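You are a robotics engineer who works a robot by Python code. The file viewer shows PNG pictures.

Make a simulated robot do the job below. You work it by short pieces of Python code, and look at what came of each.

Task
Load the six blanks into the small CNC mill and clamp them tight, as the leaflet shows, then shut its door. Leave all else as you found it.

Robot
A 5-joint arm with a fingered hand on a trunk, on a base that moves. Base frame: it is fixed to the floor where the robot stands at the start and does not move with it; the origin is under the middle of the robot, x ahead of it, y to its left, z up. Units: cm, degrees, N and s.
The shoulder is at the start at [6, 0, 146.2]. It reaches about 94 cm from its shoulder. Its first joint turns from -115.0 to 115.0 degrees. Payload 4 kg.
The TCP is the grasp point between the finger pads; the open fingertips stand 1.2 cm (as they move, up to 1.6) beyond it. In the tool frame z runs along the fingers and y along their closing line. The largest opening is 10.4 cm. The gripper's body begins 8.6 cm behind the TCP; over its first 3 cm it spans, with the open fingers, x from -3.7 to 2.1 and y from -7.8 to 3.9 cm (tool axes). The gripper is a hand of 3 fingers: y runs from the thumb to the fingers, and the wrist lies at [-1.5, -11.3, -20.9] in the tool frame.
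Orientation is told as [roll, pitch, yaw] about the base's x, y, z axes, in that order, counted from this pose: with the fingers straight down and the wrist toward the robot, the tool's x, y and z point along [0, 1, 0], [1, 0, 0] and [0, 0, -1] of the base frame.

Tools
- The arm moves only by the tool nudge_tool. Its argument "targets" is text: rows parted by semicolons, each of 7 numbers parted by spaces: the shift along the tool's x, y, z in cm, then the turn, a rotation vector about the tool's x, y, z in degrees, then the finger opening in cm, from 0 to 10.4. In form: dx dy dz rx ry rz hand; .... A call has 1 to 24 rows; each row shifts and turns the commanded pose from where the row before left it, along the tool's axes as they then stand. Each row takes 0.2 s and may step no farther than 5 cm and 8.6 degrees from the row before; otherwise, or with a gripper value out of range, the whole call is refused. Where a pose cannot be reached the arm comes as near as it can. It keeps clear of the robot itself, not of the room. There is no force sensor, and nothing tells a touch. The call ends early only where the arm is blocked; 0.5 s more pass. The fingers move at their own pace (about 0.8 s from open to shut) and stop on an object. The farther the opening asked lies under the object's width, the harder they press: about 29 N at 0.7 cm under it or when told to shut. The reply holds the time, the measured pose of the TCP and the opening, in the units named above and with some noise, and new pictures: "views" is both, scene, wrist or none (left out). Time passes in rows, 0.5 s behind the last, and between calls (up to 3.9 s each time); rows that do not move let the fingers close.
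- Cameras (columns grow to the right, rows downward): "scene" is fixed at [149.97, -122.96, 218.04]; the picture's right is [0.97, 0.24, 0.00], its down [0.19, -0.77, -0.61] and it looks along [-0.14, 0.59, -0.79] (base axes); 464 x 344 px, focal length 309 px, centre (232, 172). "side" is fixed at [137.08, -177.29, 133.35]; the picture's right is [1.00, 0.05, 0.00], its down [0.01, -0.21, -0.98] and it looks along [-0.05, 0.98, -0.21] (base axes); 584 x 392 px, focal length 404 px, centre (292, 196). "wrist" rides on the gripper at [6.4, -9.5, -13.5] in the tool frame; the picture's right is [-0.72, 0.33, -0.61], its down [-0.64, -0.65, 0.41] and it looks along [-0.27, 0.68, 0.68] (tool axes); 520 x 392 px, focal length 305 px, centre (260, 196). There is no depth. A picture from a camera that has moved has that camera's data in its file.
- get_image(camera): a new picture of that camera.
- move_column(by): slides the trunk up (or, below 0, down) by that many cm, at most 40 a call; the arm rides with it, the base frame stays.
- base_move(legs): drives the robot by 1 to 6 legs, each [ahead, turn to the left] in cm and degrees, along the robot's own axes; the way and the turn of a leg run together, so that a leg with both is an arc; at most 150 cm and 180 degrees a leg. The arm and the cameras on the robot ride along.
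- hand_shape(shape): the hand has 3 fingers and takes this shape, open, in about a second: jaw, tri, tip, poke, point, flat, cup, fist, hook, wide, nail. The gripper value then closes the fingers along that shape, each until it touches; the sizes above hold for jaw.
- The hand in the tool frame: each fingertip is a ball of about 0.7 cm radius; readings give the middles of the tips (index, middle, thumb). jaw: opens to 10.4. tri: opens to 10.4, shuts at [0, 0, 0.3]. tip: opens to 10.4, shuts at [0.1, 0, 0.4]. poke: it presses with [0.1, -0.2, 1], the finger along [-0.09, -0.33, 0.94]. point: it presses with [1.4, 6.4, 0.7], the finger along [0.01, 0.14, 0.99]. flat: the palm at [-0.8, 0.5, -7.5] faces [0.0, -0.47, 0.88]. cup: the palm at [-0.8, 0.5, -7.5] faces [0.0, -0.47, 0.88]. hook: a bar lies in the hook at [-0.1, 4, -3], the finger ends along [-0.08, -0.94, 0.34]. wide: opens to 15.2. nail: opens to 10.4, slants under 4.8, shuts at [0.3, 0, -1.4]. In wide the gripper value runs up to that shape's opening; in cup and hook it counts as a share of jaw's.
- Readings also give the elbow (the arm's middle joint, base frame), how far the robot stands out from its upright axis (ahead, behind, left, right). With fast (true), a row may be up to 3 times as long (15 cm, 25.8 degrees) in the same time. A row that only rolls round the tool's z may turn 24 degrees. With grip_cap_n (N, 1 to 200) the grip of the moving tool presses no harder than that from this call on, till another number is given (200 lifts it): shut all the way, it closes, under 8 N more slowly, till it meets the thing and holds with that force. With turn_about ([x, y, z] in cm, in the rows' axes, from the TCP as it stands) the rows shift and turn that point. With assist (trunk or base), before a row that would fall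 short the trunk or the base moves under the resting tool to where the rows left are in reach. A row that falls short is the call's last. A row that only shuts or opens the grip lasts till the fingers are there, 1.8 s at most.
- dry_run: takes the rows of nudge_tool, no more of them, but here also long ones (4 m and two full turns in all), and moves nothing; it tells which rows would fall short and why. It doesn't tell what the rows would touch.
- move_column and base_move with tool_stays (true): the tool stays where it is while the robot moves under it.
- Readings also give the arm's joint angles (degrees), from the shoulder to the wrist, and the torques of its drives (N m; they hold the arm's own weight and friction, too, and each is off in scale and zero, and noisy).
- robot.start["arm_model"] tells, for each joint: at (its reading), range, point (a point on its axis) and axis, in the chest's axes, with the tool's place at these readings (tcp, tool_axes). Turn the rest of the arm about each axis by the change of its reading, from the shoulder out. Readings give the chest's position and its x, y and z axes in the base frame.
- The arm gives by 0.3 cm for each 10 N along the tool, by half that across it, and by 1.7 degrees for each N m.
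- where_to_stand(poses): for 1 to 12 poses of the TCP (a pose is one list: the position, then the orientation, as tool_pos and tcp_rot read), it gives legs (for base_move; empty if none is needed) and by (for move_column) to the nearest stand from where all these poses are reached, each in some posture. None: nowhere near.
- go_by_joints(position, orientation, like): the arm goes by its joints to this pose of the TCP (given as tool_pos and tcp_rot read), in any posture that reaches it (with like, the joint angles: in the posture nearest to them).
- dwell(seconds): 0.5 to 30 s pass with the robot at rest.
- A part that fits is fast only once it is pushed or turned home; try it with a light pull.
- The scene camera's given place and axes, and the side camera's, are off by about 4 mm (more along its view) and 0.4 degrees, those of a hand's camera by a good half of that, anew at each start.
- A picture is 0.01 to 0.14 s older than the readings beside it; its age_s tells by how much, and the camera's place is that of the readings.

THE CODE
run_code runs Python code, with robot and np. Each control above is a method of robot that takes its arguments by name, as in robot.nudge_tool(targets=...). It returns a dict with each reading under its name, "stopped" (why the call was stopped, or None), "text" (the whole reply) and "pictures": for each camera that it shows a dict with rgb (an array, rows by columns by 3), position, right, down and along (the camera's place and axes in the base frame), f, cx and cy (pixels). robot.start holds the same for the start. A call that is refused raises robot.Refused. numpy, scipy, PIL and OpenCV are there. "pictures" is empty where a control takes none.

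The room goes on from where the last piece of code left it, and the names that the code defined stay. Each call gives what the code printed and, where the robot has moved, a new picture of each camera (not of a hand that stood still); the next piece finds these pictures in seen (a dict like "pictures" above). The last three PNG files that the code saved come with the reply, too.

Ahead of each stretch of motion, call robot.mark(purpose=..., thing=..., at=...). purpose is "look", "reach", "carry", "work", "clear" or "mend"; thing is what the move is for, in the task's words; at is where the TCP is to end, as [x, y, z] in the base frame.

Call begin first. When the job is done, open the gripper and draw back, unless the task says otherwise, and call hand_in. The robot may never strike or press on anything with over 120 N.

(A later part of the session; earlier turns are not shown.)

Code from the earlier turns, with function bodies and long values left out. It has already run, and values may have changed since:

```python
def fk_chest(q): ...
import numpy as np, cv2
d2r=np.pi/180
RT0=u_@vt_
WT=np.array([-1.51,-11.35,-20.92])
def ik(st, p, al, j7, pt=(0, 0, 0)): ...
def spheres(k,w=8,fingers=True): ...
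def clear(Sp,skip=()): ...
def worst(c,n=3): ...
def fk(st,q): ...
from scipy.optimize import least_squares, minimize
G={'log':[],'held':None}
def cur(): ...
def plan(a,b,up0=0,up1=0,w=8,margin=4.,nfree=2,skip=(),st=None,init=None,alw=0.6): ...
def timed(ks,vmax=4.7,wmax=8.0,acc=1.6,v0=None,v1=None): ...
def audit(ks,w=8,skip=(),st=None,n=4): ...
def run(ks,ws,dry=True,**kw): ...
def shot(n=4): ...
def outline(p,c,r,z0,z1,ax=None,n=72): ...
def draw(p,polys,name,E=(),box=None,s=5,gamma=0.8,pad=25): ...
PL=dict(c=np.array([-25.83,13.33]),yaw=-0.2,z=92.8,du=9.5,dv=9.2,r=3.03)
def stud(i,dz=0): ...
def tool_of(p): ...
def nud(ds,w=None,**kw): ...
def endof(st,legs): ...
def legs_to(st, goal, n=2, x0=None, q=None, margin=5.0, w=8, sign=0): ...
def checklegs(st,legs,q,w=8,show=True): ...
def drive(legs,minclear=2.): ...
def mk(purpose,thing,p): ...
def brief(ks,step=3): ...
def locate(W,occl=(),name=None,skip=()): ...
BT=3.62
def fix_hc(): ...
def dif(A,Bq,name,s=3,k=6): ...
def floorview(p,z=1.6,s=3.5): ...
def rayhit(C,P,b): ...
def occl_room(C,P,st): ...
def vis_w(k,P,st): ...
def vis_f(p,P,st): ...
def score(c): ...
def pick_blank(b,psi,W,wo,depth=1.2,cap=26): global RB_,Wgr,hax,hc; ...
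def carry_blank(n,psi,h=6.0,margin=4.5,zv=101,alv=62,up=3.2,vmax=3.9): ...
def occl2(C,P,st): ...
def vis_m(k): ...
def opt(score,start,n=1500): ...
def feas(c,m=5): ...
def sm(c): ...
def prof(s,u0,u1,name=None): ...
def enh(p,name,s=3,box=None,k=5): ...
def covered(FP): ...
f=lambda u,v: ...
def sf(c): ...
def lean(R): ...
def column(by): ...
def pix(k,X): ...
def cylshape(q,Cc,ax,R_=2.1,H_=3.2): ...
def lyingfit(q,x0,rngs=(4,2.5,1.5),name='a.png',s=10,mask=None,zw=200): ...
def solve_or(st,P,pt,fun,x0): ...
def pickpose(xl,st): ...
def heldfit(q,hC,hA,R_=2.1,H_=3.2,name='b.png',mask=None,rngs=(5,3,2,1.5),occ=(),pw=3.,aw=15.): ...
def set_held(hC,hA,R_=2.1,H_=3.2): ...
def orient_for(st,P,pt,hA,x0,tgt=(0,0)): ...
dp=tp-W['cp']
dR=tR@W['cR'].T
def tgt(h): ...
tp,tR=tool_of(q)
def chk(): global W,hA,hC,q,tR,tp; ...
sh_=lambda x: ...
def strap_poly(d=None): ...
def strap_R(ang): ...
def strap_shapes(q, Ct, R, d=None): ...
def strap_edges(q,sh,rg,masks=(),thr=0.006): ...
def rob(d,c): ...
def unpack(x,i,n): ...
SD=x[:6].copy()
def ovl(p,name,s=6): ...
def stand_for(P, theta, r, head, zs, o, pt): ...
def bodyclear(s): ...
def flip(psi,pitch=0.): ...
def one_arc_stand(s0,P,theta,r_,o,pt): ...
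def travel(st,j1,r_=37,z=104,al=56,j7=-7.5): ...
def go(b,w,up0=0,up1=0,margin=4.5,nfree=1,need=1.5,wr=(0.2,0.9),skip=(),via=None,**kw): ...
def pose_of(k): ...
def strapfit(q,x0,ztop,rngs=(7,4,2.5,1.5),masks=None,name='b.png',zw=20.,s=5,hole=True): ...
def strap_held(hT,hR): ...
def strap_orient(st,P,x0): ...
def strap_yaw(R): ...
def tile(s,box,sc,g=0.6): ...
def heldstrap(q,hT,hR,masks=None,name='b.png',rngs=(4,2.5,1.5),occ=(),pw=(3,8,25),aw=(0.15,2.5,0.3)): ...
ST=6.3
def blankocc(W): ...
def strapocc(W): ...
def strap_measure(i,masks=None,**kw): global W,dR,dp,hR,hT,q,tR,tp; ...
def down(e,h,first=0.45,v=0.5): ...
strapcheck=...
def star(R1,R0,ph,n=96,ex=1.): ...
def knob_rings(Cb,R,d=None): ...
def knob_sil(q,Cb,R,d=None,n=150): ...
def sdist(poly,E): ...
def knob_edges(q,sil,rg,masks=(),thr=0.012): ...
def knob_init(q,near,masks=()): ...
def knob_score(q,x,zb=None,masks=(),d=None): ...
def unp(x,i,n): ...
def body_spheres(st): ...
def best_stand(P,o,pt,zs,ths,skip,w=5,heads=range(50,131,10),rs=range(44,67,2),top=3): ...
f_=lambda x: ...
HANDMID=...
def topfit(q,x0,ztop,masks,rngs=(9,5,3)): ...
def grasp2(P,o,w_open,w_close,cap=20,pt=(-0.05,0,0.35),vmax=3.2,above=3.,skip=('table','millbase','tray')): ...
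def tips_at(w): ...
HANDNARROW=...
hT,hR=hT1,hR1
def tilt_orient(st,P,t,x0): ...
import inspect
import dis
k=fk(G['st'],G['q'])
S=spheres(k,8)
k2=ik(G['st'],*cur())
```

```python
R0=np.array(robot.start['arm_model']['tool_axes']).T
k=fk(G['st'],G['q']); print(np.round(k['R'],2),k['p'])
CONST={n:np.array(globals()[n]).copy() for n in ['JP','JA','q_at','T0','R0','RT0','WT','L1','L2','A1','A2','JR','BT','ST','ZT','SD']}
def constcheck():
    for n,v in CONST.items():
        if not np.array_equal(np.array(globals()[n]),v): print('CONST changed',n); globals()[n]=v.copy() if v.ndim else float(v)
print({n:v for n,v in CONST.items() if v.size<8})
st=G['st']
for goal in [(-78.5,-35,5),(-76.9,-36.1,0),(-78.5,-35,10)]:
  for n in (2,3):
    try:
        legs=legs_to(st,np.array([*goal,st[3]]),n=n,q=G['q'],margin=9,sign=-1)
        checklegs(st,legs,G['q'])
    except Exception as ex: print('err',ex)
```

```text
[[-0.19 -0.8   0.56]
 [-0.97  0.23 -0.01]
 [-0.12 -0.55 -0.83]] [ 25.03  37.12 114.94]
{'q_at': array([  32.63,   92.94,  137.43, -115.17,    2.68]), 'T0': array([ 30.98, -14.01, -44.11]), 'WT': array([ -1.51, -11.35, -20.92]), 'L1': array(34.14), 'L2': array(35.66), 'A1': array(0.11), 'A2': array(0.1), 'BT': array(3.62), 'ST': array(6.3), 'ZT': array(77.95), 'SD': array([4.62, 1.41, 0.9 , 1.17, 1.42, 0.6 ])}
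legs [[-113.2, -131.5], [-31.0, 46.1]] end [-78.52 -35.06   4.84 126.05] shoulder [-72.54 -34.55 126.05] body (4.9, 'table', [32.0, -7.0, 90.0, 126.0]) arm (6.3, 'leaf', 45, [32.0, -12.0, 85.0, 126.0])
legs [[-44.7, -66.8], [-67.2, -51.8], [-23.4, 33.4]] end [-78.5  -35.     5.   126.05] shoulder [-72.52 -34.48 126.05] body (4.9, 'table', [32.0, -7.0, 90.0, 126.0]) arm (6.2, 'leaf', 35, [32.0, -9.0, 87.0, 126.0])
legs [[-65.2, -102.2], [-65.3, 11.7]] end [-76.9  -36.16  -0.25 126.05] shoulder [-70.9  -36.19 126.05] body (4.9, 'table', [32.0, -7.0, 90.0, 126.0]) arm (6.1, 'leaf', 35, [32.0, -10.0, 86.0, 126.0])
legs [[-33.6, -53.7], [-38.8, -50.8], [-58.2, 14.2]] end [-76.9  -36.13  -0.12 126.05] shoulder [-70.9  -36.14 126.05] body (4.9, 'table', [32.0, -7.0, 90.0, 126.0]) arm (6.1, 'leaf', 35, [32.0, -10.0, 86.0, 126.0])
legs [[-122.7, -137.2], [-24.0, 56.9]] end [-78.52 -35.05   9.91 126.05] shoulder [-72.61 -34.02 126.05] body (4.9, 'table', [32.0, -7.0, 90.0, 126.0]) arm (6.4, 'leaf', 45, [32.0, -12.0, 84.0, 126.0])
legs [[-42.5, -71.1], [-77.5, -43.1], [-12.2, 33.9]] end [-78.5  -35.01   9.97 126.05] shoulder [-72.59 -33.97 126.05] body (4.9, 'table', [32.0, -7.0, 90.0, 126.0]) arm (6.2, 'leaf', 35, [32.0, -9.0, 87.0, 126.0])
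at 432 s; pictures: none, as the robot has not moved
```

```python
print(hT,hR.round(2), PL)
pb=hT-hR[:,2]*SD[4]
P=stud(2,ST+0.9)
for s in [(-76.9,-36.1,0,126),(-78.5,-35,5,126),(-78.5,-35,0,126),(-78,-34.5,0,126),(-78.5,-35,0,122),(-79.5,-34.5,0,122),(-79.5,-34.5,0,118)]:
    s=np.array(s,float)
    oo=strap_orient(s,P,(47,24))
    for t in (0,-4):
        o=tilt_orient(s,P,t,oo)
        k=ik(s,P,*o,pb); k2=ik(s,stud(2,BT+0.1),*o,pb)
        print(s,t,o.round(1),'yaw',round(strap_yaw(k['R']),1),'th',round(k['az']-90,1),'D',round(k['D'],1),round(k2['D'],1),k['ok'],k2['ok'],worst(clear(spheres(k2,4),('plate','stud3','bBR','bFR')),3),bodyclear(s)[:2])
```

```text
[-0.2  -0.11 -0.07] [[-0.96  0.01  0.27]
 [ 0.03  1.    0.05]
 [-0.27  0.06 -0.96]] {'c': array([-25.67,  13.41]), 'yaw': np.float64(-0.43175725406549026), 'z': np.float64(92.40929938552235), 'du': np.float64(9.648539698046367), 'dv': np.float64(9.438464971886889), 'r': np.float64(3.0920877330515006)}
[-76.9 -36.1   0.  126. ] 0 [47.4 23.7] yaw 22.9 th -50.0 D 60.3 60.7 True True [('s2', 4.2, 57), ('lbody', 4.5, 11), ('bFM', 4.8, 57)] ('handle', 11.8)
[-76.9 -36.1   0.  126. ] -4 [46.1 29.2] yaw 18.6 th -50.3 D 59.6 60.1 True True [('s2', 4.2, 57), ('bFM', 4.7, 57), ('lbody', 4.7, 11)] ('handle', 11.8)
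[-78.5 -35.    5.  126. ] 0 [47.4 23.7] yaw 21.1 th -51.8 D 60.4 60.9 True True [('lbody', 3.4, 11), ('s2', 4.2, 57), ('bFM', 4.8, 57)] ('lbody', 11.7)
[-78.5 -35.    5.  126. ] -4 [46.1 29.2] yaw 16.9 th -52.1 D 59.8 60.3 True True [('lbody', 3.6, 11), ('s2', 4.1, 57), ('bFM', 4.7, 57)] ('lbody', 11.7)
[-78.5 -35.    0.  126. ] 0 [47.4 23.7] yaw 21.5 th -51.5 D 60.7 61.2 True True [('lbody', 3.7, 11), ('s2', 4.2, 57), ('bFM', 4.8, 57)] ('leg0', 12.0)
[-78.5 -35.    0.  126. ] -4 [46.1 29.2] yaw 17.2 th -51.7 D 60.1 60.6 True True [('lbody', 3.9, 11), ('s2', 4.1, 57), ('bFM', 4.7, 57)] ('leg0', 12.0)
[-78.  -34.5   0.  126. ] 0 [47.4 23.7] yaw 21.4 th -51.5 D 60.0 60.5 True True [('lbody', 3.6, 11), ('s2', 4.2, 57), ('bFM', 4.8, 57)] ('handle', 11.4)
[-78.  -34.5   0.  126. ] -4 [46.1 29.2] yaw 17.1 th -51.8 D 59.4 59.9 True True [('lbody', 3.8, 11), ('s2', 4.1, 57), ('bFM', 4.7, 57)] ('handle', 11.4)
[-78.5 -35.    0.  122. ] 0 [47.4 23.7] yaw 21.5 th -51.5 D 60.5 60.7 True True [('lbody', 3.7, 12), ('s2', 4.2, 57), ('bFM', 4.8, 57)] ('leg0', 12.0)
[-78.5 -35.    0.  122. ] -4 [46.1 29.2] yaw 17.2 th -51.7 D 59.8 60.1 True True [('lbody', 3.9, 12), ('s2', 4.1, 57), ('bFM', 4.7, 57)] ('leg0', 12.0)
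[-79.5 -34.5   0.  122. ] 0 [47.4 23.7] yaw 20.7 th -52.3 D 60.9 61.1 True True [('lbody', 3.2, 12), ('s2', 4.2, 57), ('handle', 4.6, 12)] ('leg0', 11.0)
[-79.5 -34.5   0.  122. ] -4 [46.1 29.2] yaw 16.4 th -52.5 D 60.3 60.5 True True [('lbody', 3.4, 12), ('s2', 4.1, 57), ('handle', 4.6, 12)] ('leg0', 11.0)
[-79.5 -34.5   0.  118. ] 0 [47.4 23.7] yaw 20.7 th -52.3 D 60.9 60.9 True True [('lbody', 3.3, 12), ('handle', 3.3, 12), ('s2', 4.2, 57)] ('leg0', 11.0)
[-79.5 -34.5   0.  118. ] -4 [46.1 29.2] yaw 16.4 th -52.5 D 60.2 60.3 True True [('handle', 3.4, 12), ('lbody', 3.5, 12), ('s2', 4.1, 57)] ('leg0', 11.0)
at 432 s; pictures: none, as the robot has not moved
```

```python
goal=np.array([-77.3,-35.6,0,126.05])
legs=legs_to(G['st'],goal,n=2,q=G['q'],margin=9,sign=-1,x0=[-65.2,-102.2,-65.3,11.7]); checklegs(G['st'],legs,G['q'])
mk('carry','strap',stud(2,BT+0.7))
drive([legs[0]])
print(G['st'],G['r']['opening'] if 'opening' in G['r'] else G['r'].keys())
```

```text
legs [[-75.3, -108.6], [-58.1, 18.1]] end [-77.3  -35.68  -0.3  126.05] shoulder [-71.3  -35.71 126.05] body (4.9, 'table', [32.0, -7.0, 90.0, 126.0]) arm (6.1, 'leaf', 35, [32.0, -10.0, 86.0, 126.0])
legs [[-75.3, -108.6]] end [-20.25 -45.08 -18.41 126.05] shoulder [-14.56 -46.97 126.05] body (4.9, 'table', [32.0, -7.0, 90.0, 126.0]) arm (7.1, 'leaf', 66, [32.0, -7.0, 90.0, 126.0])
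t 437.2 stopped None tcp [ 24.34 -52.12 114.95] meas-cmd [0. 0. 0.] rot err [0. 0. 0.] w 2.3 q [-13.9   9.3 121.4  41.5 -64.9] al 82.2 th -93.6 tq [  1.34 -12.85  -7.5   -0.15  -0.11] st [-20.16 -45.36 -17.5  126.03]
[-20.16 -45.36 -17.5  126.03] dict_keys(['stopped', 'text', 'time', 'tool_pos', 'tcp_rot', 'width', 'shape', 'fingertips', 'joint angles', 'joint torques', 'elbow', 'trunk travel left (down, up)', 'robot x, y, heading', 'stands out', 'chest position', 'chest axes', 'cut short', 'pictures'])
at 437 s; pictures: scene, wrist, side
```

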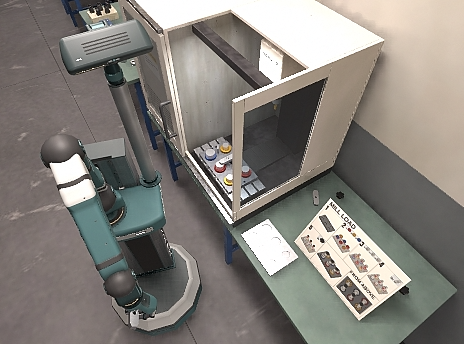

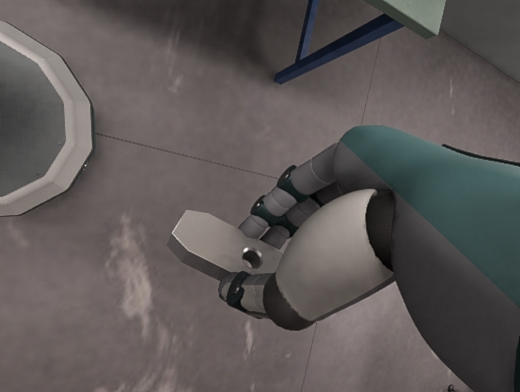

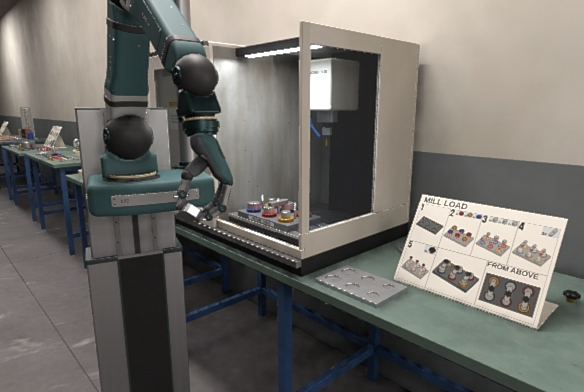

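```python
def onearc(st,xy,x0):
    r_=least_squares(lambda x:endof(st,[list(x)])[:2]-np.array(xy),x0); return [list(np.round(r_.x,1))]
legs=onearc(G['st'],goal[:2],[-58,18]); checklegs(G['st'],legs,G['q'])
drive(legs)
```

```text
legs [[-58.2, 15.6]] end [-77.35 -35.58  -1.9  126.03] shoulder [-71.35 -35.78 126.03] body (8.9, 'handle', [-46.0, -39.0, -10.0, 126.0]) arm (20.6, 'handle', 31, [-77.0, -36.0, -2.0, 126.0])
legs [[-58.2, 15.6]] end [-77.35 -35.58  -1.9  126.03] shoulder [-71.35 -35.78 126.03] body (8.9, 'handle', [-46.0, -39.0, -10.0, 126.0]) arm (20.6, 'handle', 31, [-77.0, -36.0, -2.0, 126.0])
t 440.9 stopped None tcp [-31.64 -30.22 114.92] meas-cmd [0. 0. 0.] rot err [0. 0. 0.] w 2.25 q [-13.9   9.3 121.4  41.4 -64.9] al 82.1 th -77.7 tq [  0.56 -12.62  -7.75  -0.06  -0.1 ] st [-76.41 -36.04  -1.6  125.98]
at 441 s; pictures: scene, wrist, side
```

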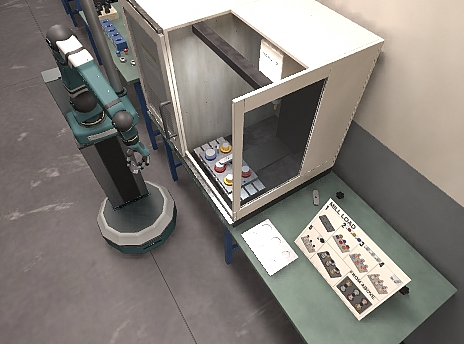

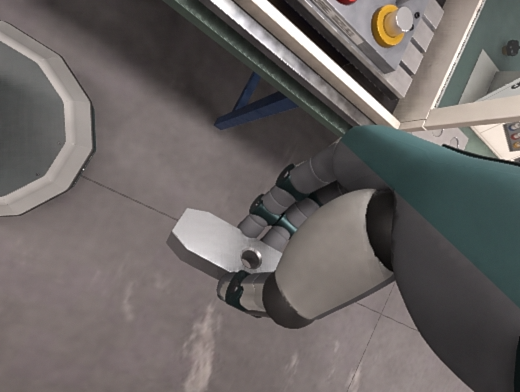

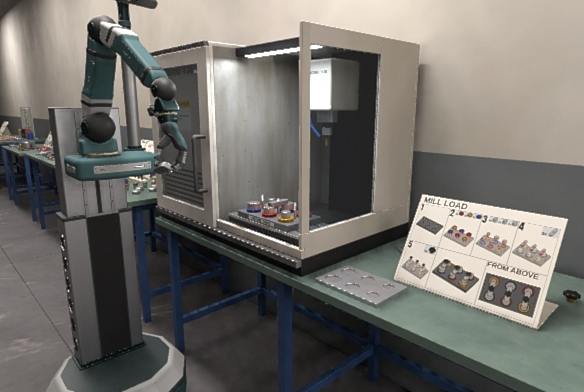

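```python
constcheck()
st=G['st']; pb=hT-hR[:,2]*SD[4]; P=stud(2,ST+1.0)
oo=strap_orient(st,P,(47,24)); o=tilt_orient(st,P,-2,oo); k=ik(st,P,*o,pb); print(o,strap_yaw(k['R']),k['az']-90,k['D'])
b=(k['p'],*o)
path=plan(cur(),b,up0=0,up1=5,w=3.0,margin=5,nfree=1)
ks=timed(path); print(len(ks),audit(ks,3.0)); brief(ks,2)
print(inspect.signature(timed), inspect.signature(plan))
```

```text
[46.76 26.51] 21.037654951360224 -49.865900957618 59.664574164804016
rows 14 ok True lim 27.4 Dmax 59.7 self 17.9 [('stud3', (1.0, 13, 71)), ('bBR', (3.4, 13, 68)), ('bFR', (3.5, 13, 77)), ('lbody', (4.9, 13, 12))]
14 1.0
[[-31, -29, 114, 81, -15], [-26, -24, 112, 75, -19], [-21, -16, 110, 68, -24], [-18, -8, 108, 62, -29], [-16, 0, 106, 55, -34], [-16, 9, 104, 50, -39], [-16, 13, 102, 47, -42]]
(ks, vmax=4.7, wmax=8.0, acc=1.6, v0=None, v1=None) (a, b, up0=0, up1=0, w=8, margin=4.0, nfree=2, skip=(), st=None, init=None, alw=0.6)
at 441 s; pictures: none, as the robot has not moved
```

```python
mk('carry','strap',stud(2,BT+0.7))
run(ks,G['w'])
e=strap_measure(2,masks=[HANDNARROW],pw=(3,3,20),aw=(0.3,0.8,0.15))
```

```text
t 444.2 stopped None tcp [-15.99  13.62 101.03] meas-cmd [-0.03  0.1  -0.1 ] rot err [-0.   -0.07  0.08] w 2.28 q [-41.7  57.1  75.8   3.9  26.5] al 46.8 th -49.9 tq [  0.72 -24.33  -8.62  -1.37   0.03] st [-76.42 -36.03  -1.6  125.98]
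platefit [ 0.13  0.24  0.   -0.   -0.02 -0.23] n 91 112 rms 0.35
held strap [-0.27 -0.21 -0.07] change [-0.07 -0.1  -0.    1.17  0.7  -2.89] yaw 18.0 up [-0.   -0.05  1.  ] [46, 130, 26] 191 rms 0.26
hole bottom - stud foot [0.02 0.09 7.31] tool-cmd [0.06 0.17 0.03]
at 444 s; pictures: scene, wrist, side, a.png, b.png, c.png
```

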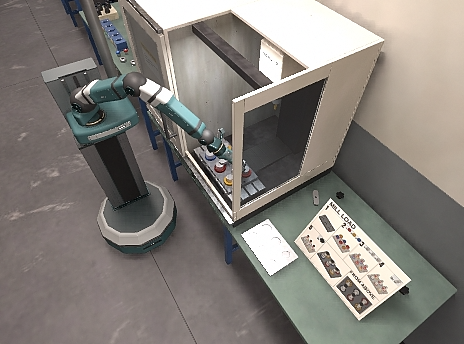

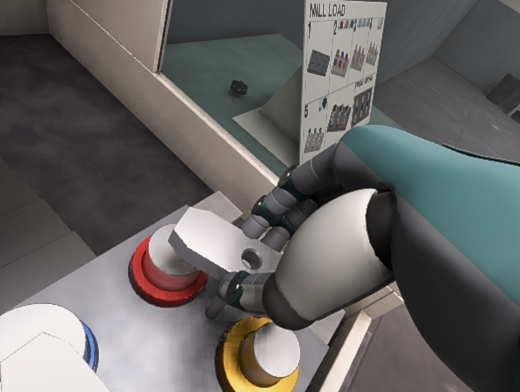

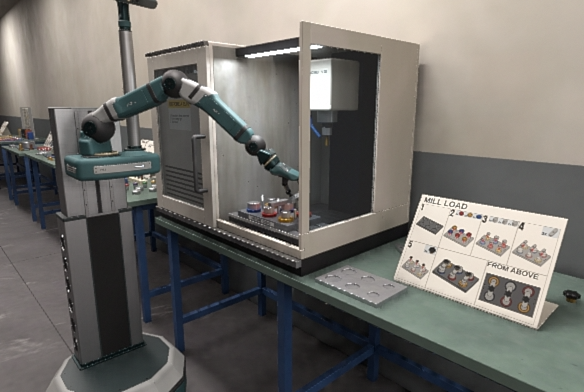

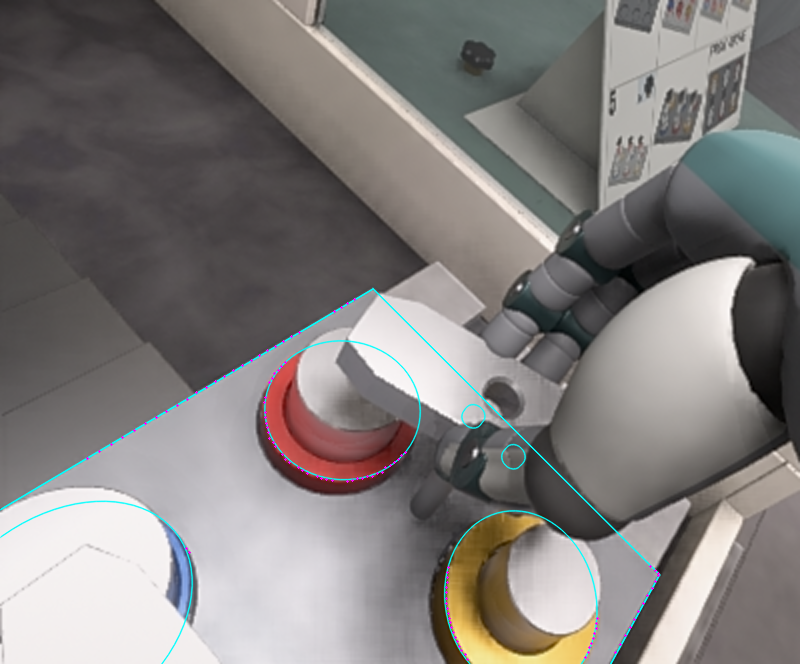

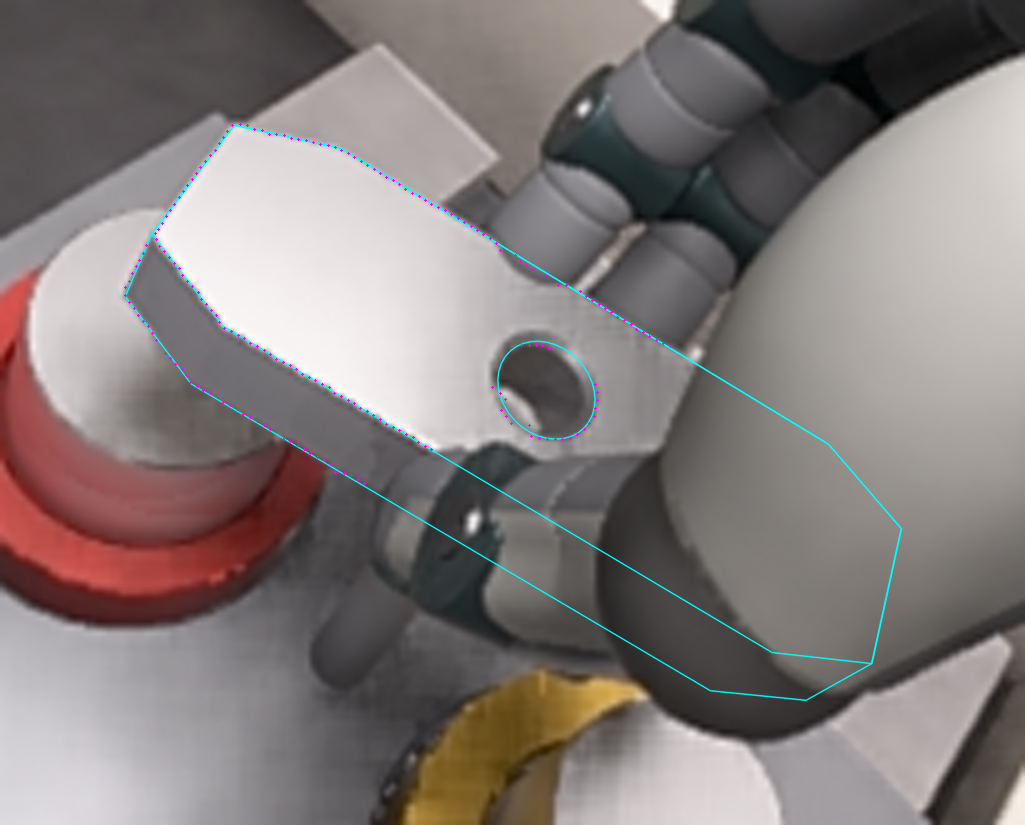

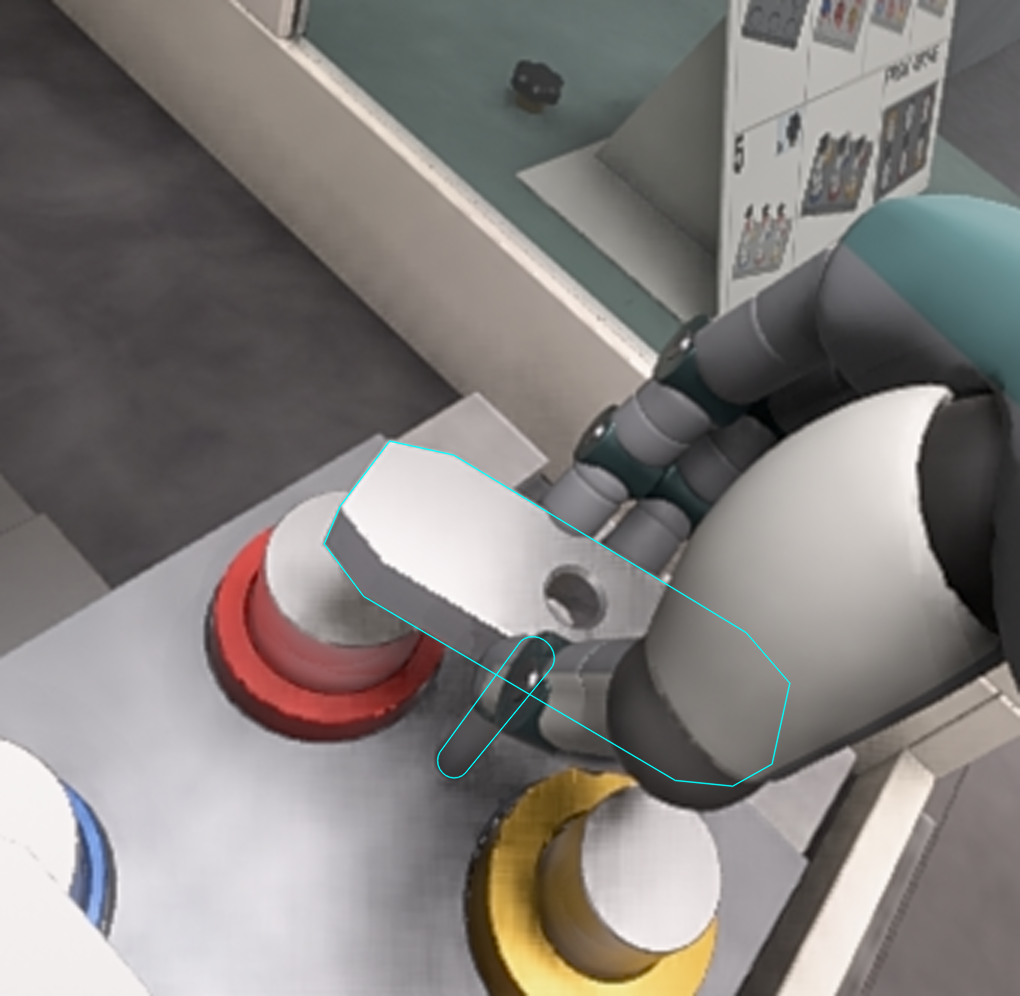

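```python
down(e,5.75)
e=strap_measure(2,masks=[HANDNARROW],pw=(3,3,20),aw=(0.3,0.8,0.15))
```

```text
t 445.5 stopped None tcp [-16.13  13.56  99.65] meas-cmd [-0.14  0.13  0.08] rot err [-0.26  0.05  0.01] w 2.28 q [-41.6  58.7  75.3   2.8  26.4] al 46.8 th -50.0 tq [  0.33 -24.65  -9.68  -1.91   0.11] st [-76.42 -36.03  -1.6  125.98]
platefit [ 0.08  0.23  0.12  0.03 -0.04 -0.23] n 101 116 rms 0.30
held strap [-0.27 -0.21 -0.07] change [-0.   -0.01  0.01 -0.07 -0.17  1.52] yaw 19.5 up [-0.   -0.04  1.  ] [47, 130, 24] 189 rms 0.23
hole bottom - stud foot [-0.06 -0.02  5.84] tool-cmd [0.01 0.15 0.12]
at 445 s; pictures: scene, wrist, side, a.png, b.png, c.png
```

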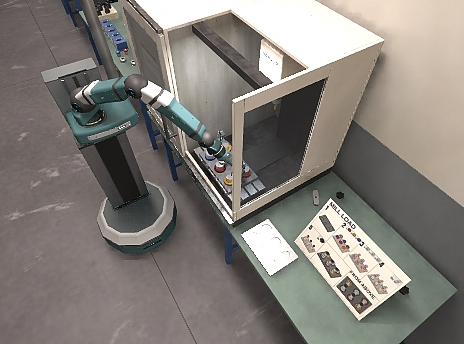

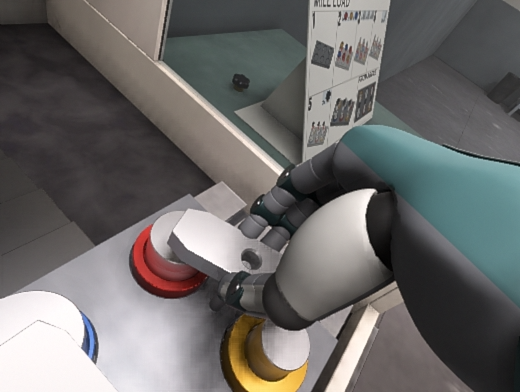

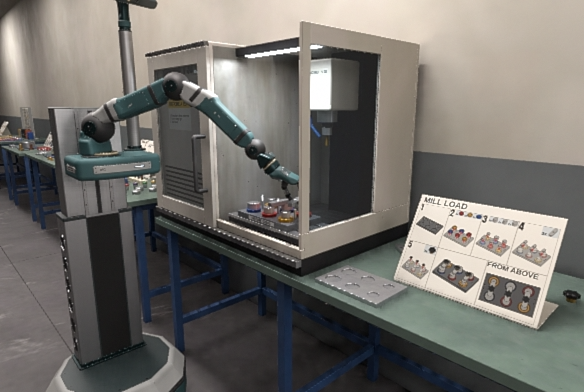

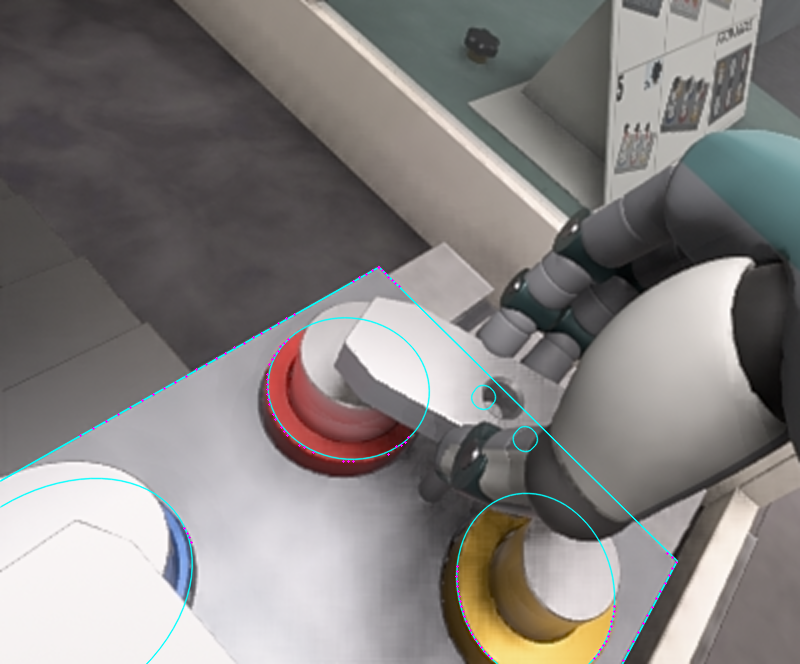

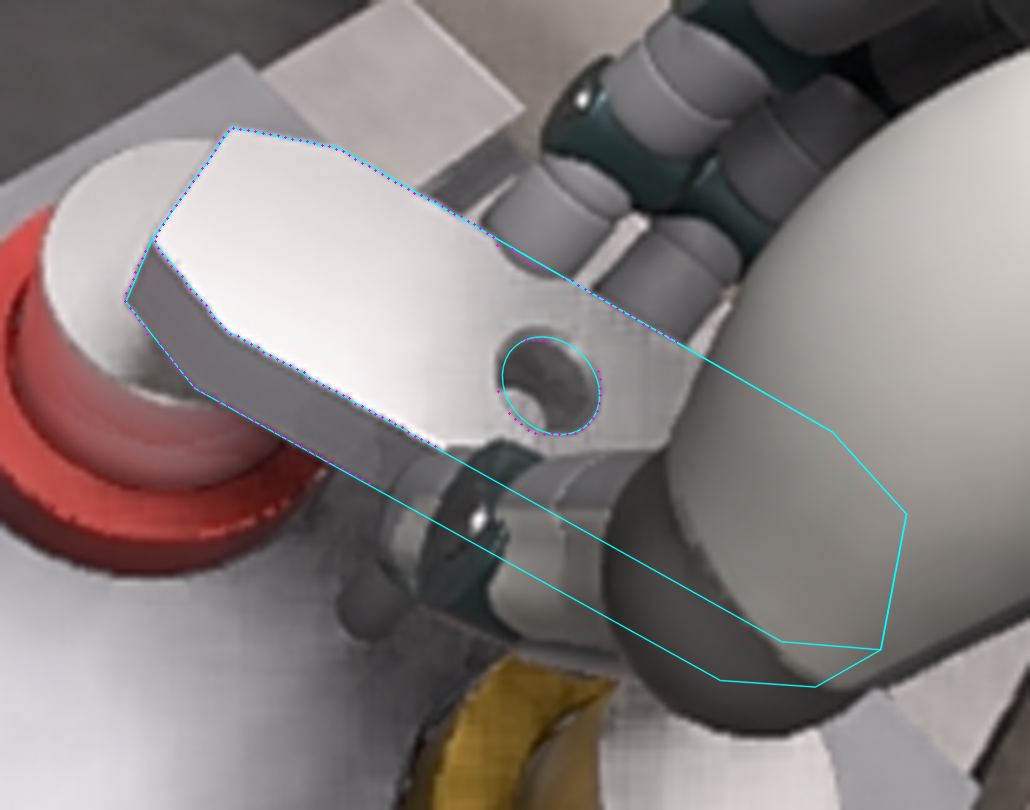

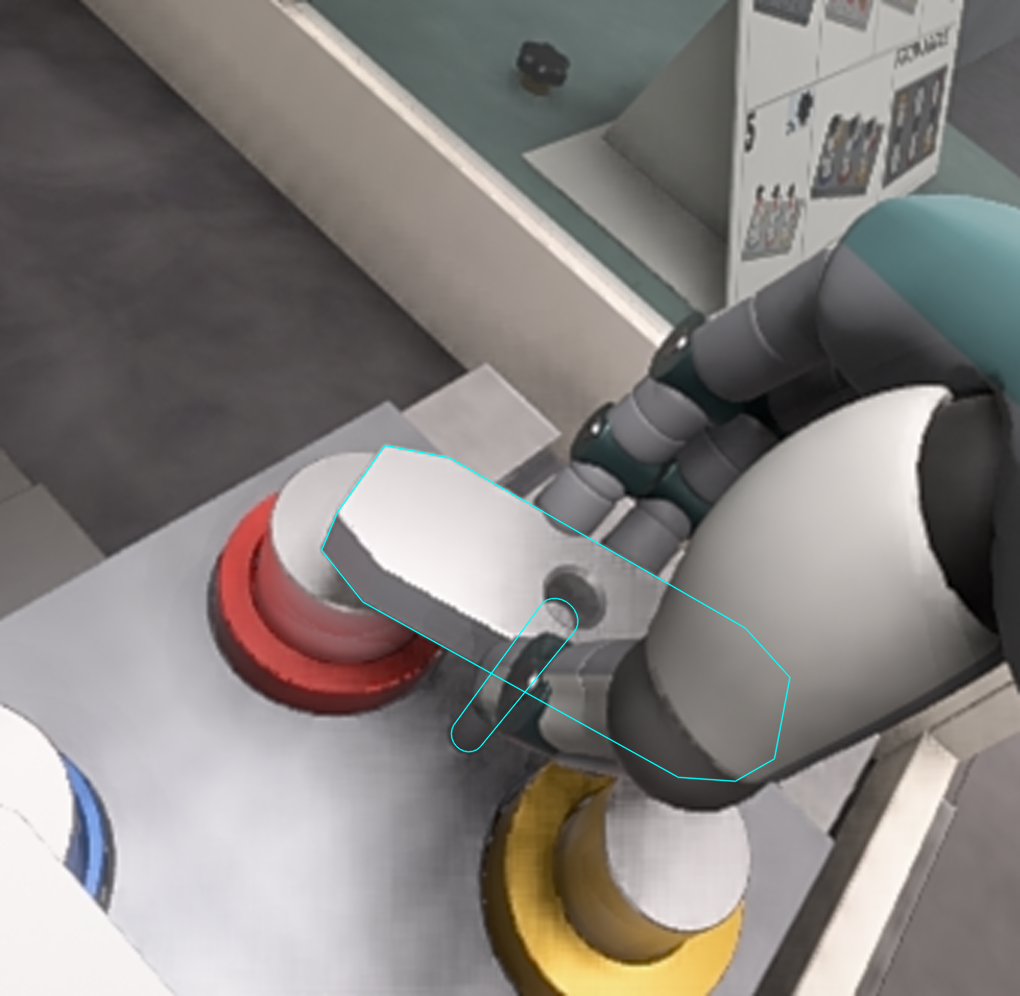

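```python
down(np.array([e[0]*0.5,e[1]*0.5,e[2]-0.05]),3.78)
e=strap_measure(2,masks=[HANDNARROW],pw=(3,3,20),aw=(0.3,0.8,0.15))
print(G['r']['fingertips'])
T=np.array([tp+tR@t for t in tips_at(4.2)])-stud(2); print(T.round(2))
```

```text
t 446.7 stopped None tcp [-16.14  13.56  97.6 ] meas-cmd [-0.18  0.12  0.04] rot err [-0.07  0.12  0.13] w 2.28 q [-41.7  61.   74.5   1.2  26.4] al 46.7 th -49.9 tq [  1.6  -24.28  -8.67  -1.38  -0.01] st [-76.4  -36.01  -1.6  126.  ]
platefit [ 0.23  0.14  0.05  0.02 -0.02 -0.24] n 102 119 rms 0.32
held strap [-0.28 -0.18 -0.03] change [-0.01  0.03  0.03 -0.58 -1.86  1.  ] yaw 20.6 up [-0.01 -0.01  1.  ] [46, 129, 22] 189 rms 0.27
hole bottom - stud foot [0.   0.   3.84] tool-cmd [0.   0.2  0.17]
[[0.59, 1.69, 0.33], [-1.05, 1.94, 0.29], [-0.03, -1.92, 0.25]]
[[ 2.5   1.88  5.29]
 [ 3.06  0.34  4.77]
 [-2.59 -0.52  4.9 ]]
at 447 s; pictures: scene, wrist, side, a.png, b.png, c.png
```

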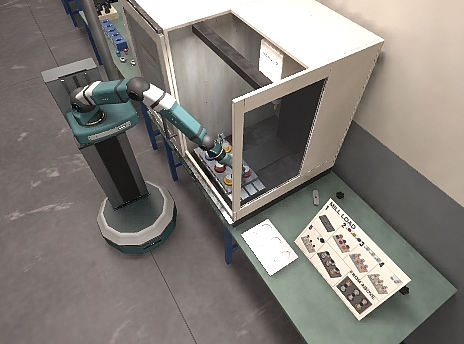

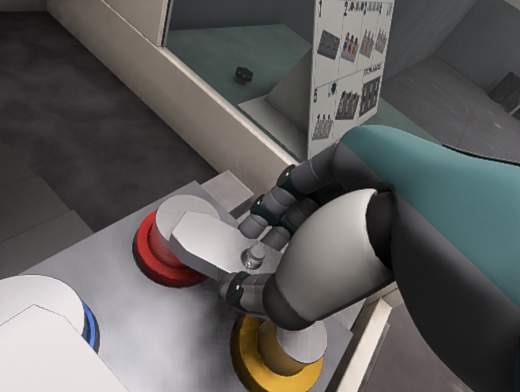

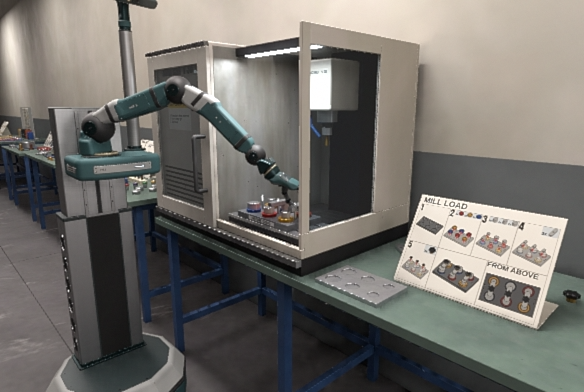

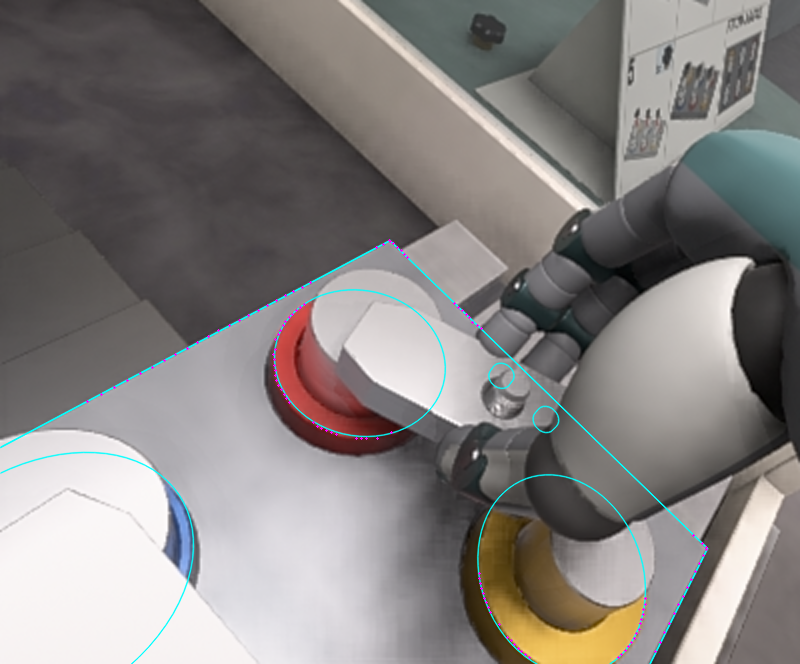

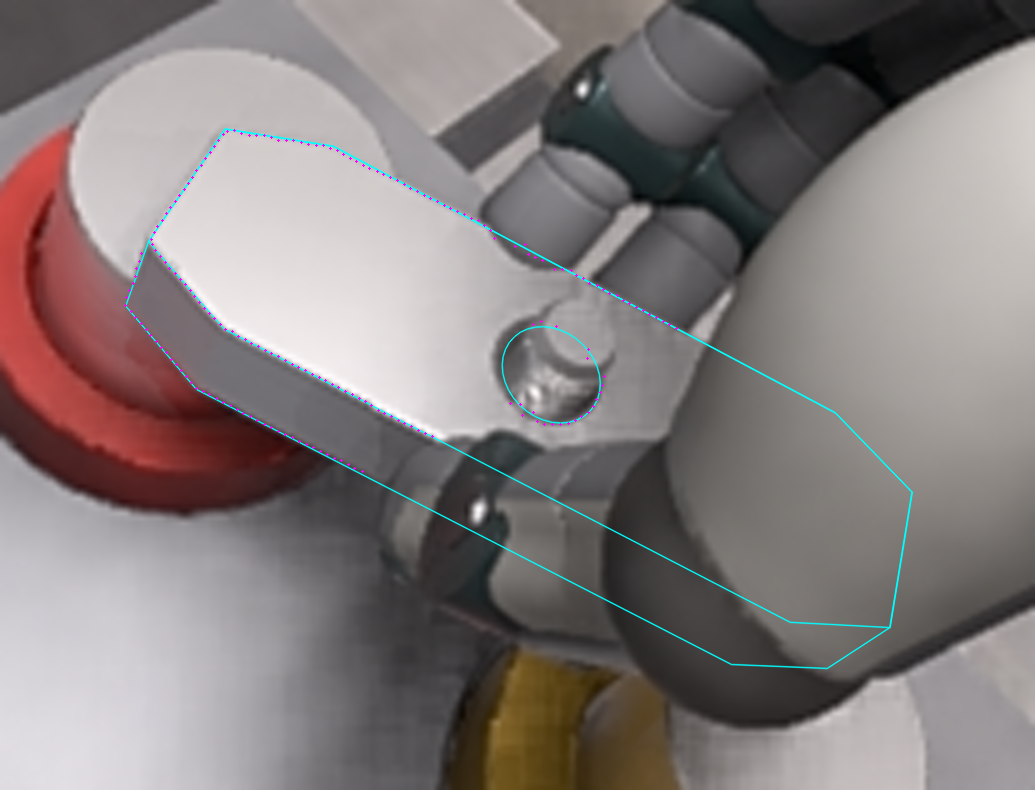

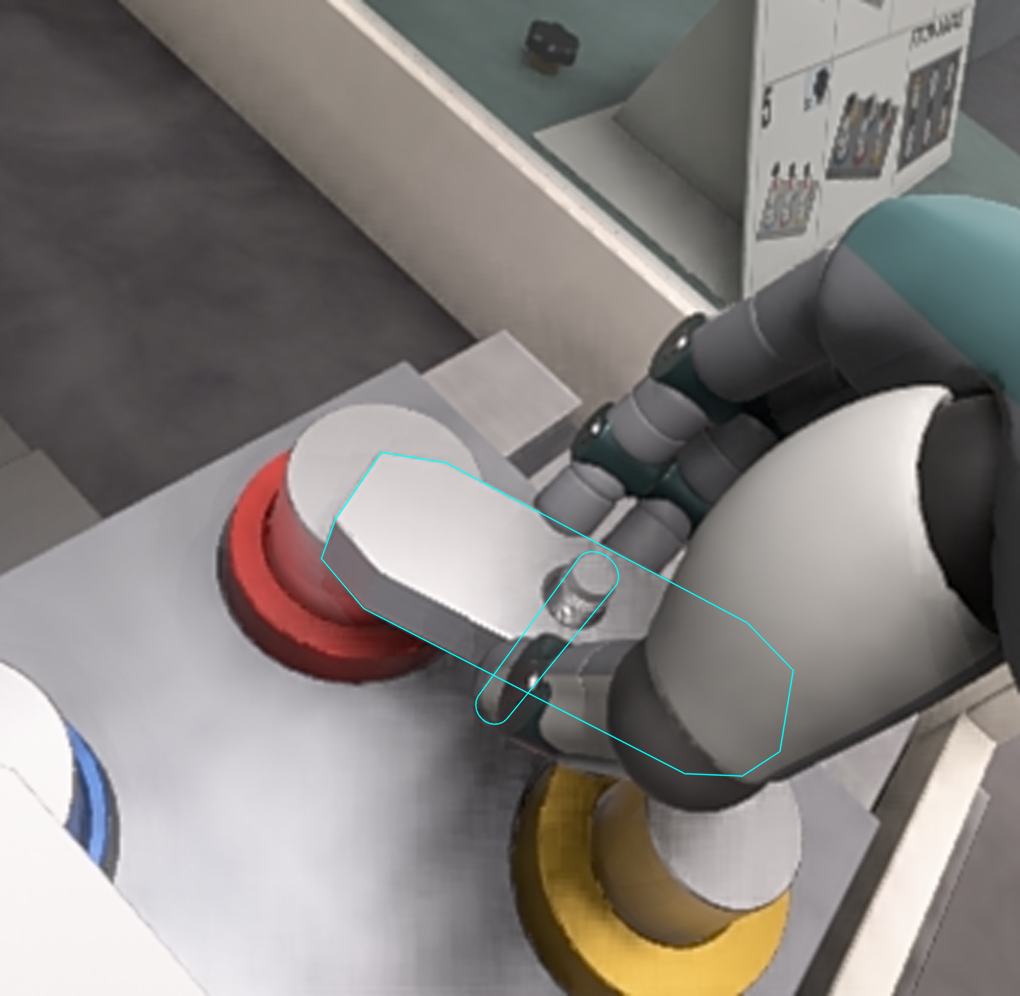

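```python
G['held']=None
mk('work','strap',stud(2,4.5)+[0.5,3.5,0])
nud([(0,0,-0.15),(0,0,-0.1),(0,0,-0.2)],w=[G['w'],4.2,4.2])
ft=np.array(G['r']['fingertips']); print(ft)
T=np.array([G['cp']+dp+dR@G['cR']@t for t in ft])-stud(2); print(T.round(2))
d=np.array([-2.11+0.08,3.0,0])-T[2]; d[2]=0; print(d)
kk=ik(G['st'],G['cp']+d,*cur()[1:]); print(worst(clear(spheres(kk,4.2),('plate',)),4))
T2=np.array([kk['p']+dp+dR@kk['R']@t for t in ft])-stud(2); print(T2.round(2)); d[:2]+=np.array([-2.03,3.0])-T2[2,:2]
nud([d*0.25,d*0.3,d*0.27,d*0.18,(-0.4,0,0.3),(-0.1,0,1.2),(0,0,1.5),(0,0,0.8)])
q=strapcheck(2,0,masks=[HANDMID])
```

```text
t 448.4 stopped None tcp [-16.13  13.61  97.31] meas-cmd [-0.18  0.17  0.2 ] rot err [-0.1  -0.11  0.23] w 4.32 q [-41.7  61.6  74.1   1.   26.5] al 46.7 th -49.9 tq [  0.84 -22.21  -7.14  -0.98   0.03] st [-76.39 -36.    -1.6  126.01]
[[ 0.58  2.8   0.37]
 [-1.19  2.8   0.5 ]
 [ 0.01 -2.88  0.35]]
[[ 2.5   1.86  4.84]
 [ 3.08  0.31  4.18]
 [-2.67 -0.52  4.4 ]]
[0.64 3.52 0.  ]
[('bBR', -0.3, 55), ('stud3', 1.7, 57), ('lbody', 3.6, 11), ('bBM', 4.6, 56)]
[[ 3.09  5.45  4.85]
 [ 3.71  3.92  4.19]
 [-2.    2.92  4.39]]
t 450.3 stopped None tcp [-15.98  17.27 100.86] meas-cmd [-0.14  0.23 -0.05] rot err [ 0.17  0.32 -0.08] w 4.21 q [-43.7  61.4  67.    8.5  26.7] al 46.9 th -47.9 tq [  0.43 -22.61  -8.24  -0.78   0.  ] st [-76.39 -35.99  -1.6  126.02]
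platefit [ 0.25  0.25  0.05  0.    0.03 -0.17] n 131 133 rms 0.24
strap [-15.86  13.4    6.72  97.39] [45, 113, 0] 154 rms 0.25
offset [0.16 0.07] top over plate 4.975980041359293 yaw vs plate 7.15075900807761
at 450 s; pictures: scene, wrist, side, b.png
```

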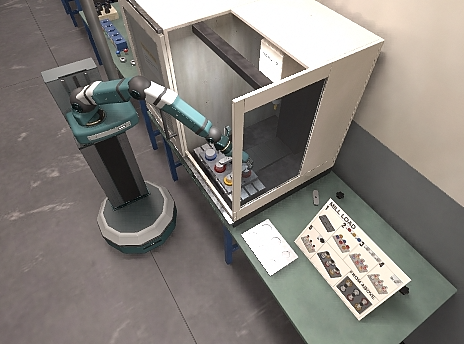

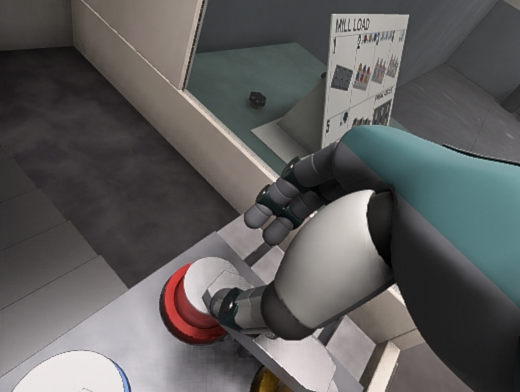

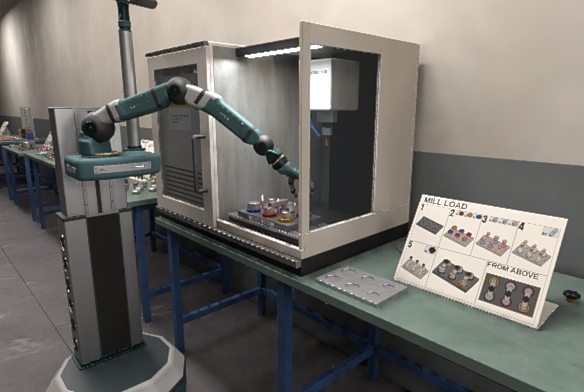

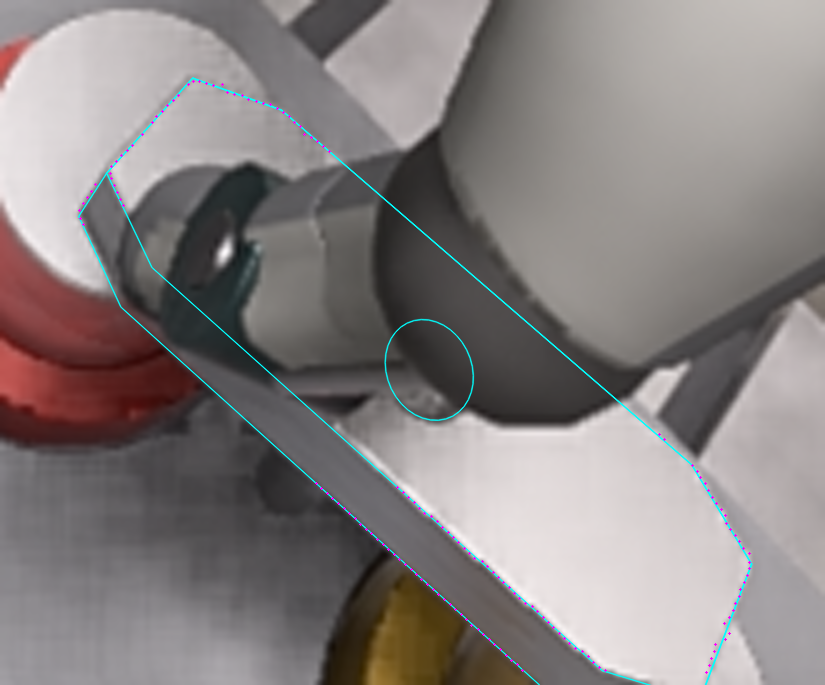

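```python
W=shot(3); q=locate(W,blankocc(W)+strapocc(W)+[HANDMID]); tp,tR=tool_of(q)
ft=np.array(G['r']['fingertips']); th=tp+tR@ft[2]-stud(2); print(th)
dz=4.42-th[2]; du=(-2.11+0.2)-th[0]; print(dz,du)
mk('work','strap',G['cp']+[du,0,dz])
nud([(0,0,dz*0.35),(0,0,dz*0.45),(0,0,dz*0.2),(du*0.6,0,0),(du*0.4,0,0),(0,0,0),(0,0,0)])
q=strapcheck(2,2,masks=[HANDMID])
```

```text
platefit [ 0.25  0.24  0.05  0.01  0.03 -0.18] n 124 126 rms 0.25
[-2.42  3.1   8.11]
-3.68639959854268 0.5098666891270656
t 452.0 stopped None tcp [-15.66  17.1   97.27] meas-cmd [-0.32  0.07  0.04] rot err [-0.11  0.21  0.07] w 4.31 q [-43.5  66.1  64.3   6.5  26.6] al 46.9 th -48.1 tq [  1.44 -23.58  -7.79  -1.04  -0.1 ] st [-76.38 -35.99  -1.6  126.03]
platefit [ 0.24  0.16  0.01 -0.03  0.   -0.12] n 100 105 rms 0.29
strap [-15.9   13.39   6.28  97.5 ] [53, 147, 0] 196 rms 0.28
offset [0.12 0.05] top over plate 5.0859369920642905 yaw vs plate 6.714197499489159
at 452 s; pictures: scene, wrist, side, b.png
```

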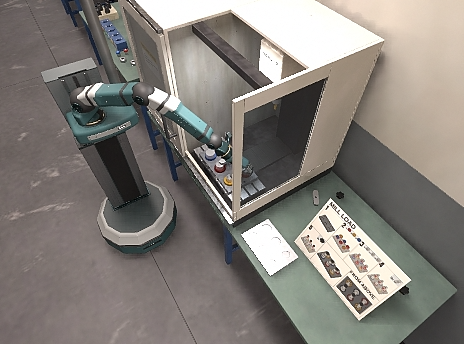

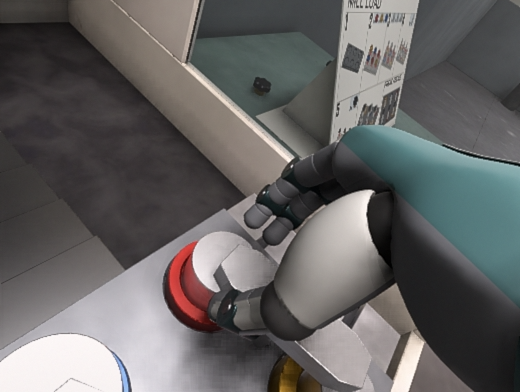

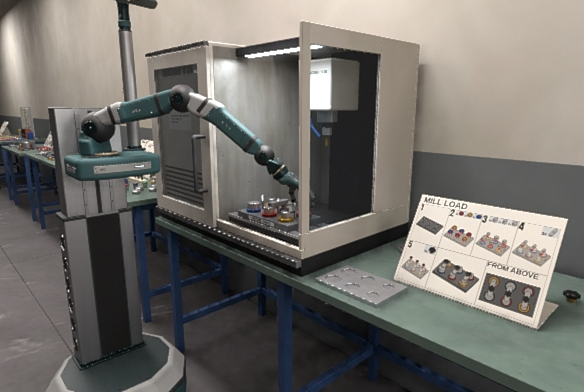

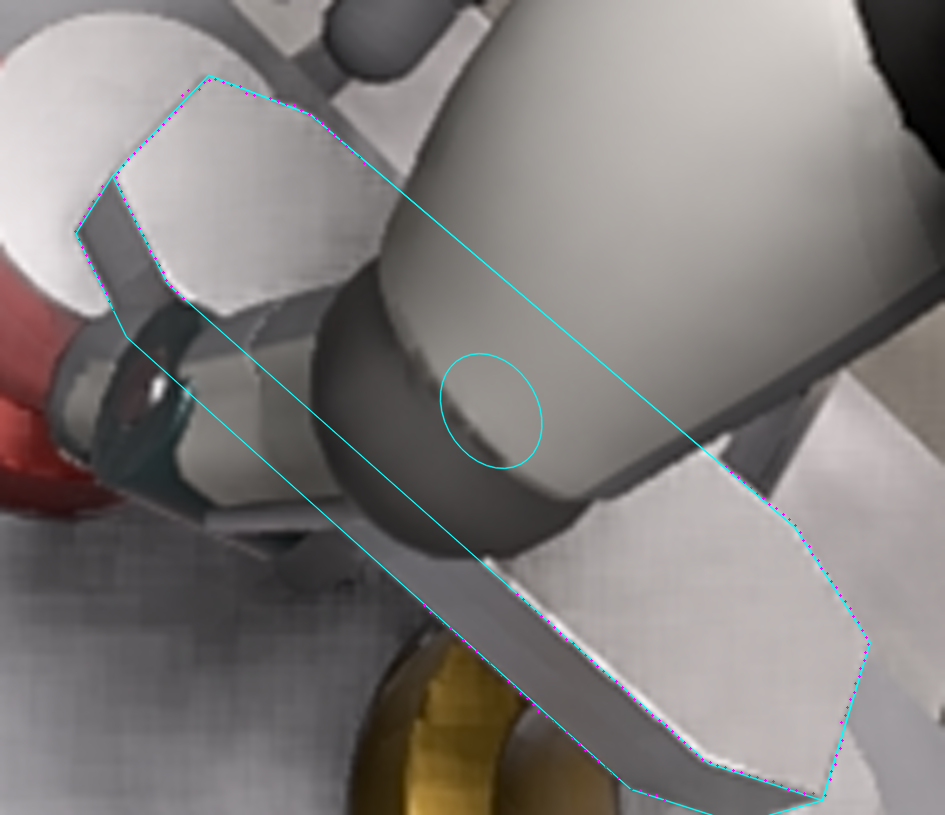

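```python
tp,tR=tool_of(q); ft=np.array(G['r']['fingertips']); th=tp+tR@ft[2]-stud(2); print(th,ft[2])
side=0.12-1.41/np.cos(6.5*d2r)-th[1]*np.tan(6.5*d2r); print('side',side,'gap',side-th[0]-0.7)
W=shot(6)
S=[outline(q,tp+tR@ft[2],0.7,(tp+tR@ft[2])[2]-0.01,(tp+tR@ft[2])[2]+0.01,n=24)]
draw(q,S,'c.png',s=6,box=(150,230,310,370))
```

```text
[-2.19  2.94  4.47] [-0.03 -3.02  0.28]
side -1.6335550721325482 gap -0.1390383866394067
at 452 s; pictures: c.png
```

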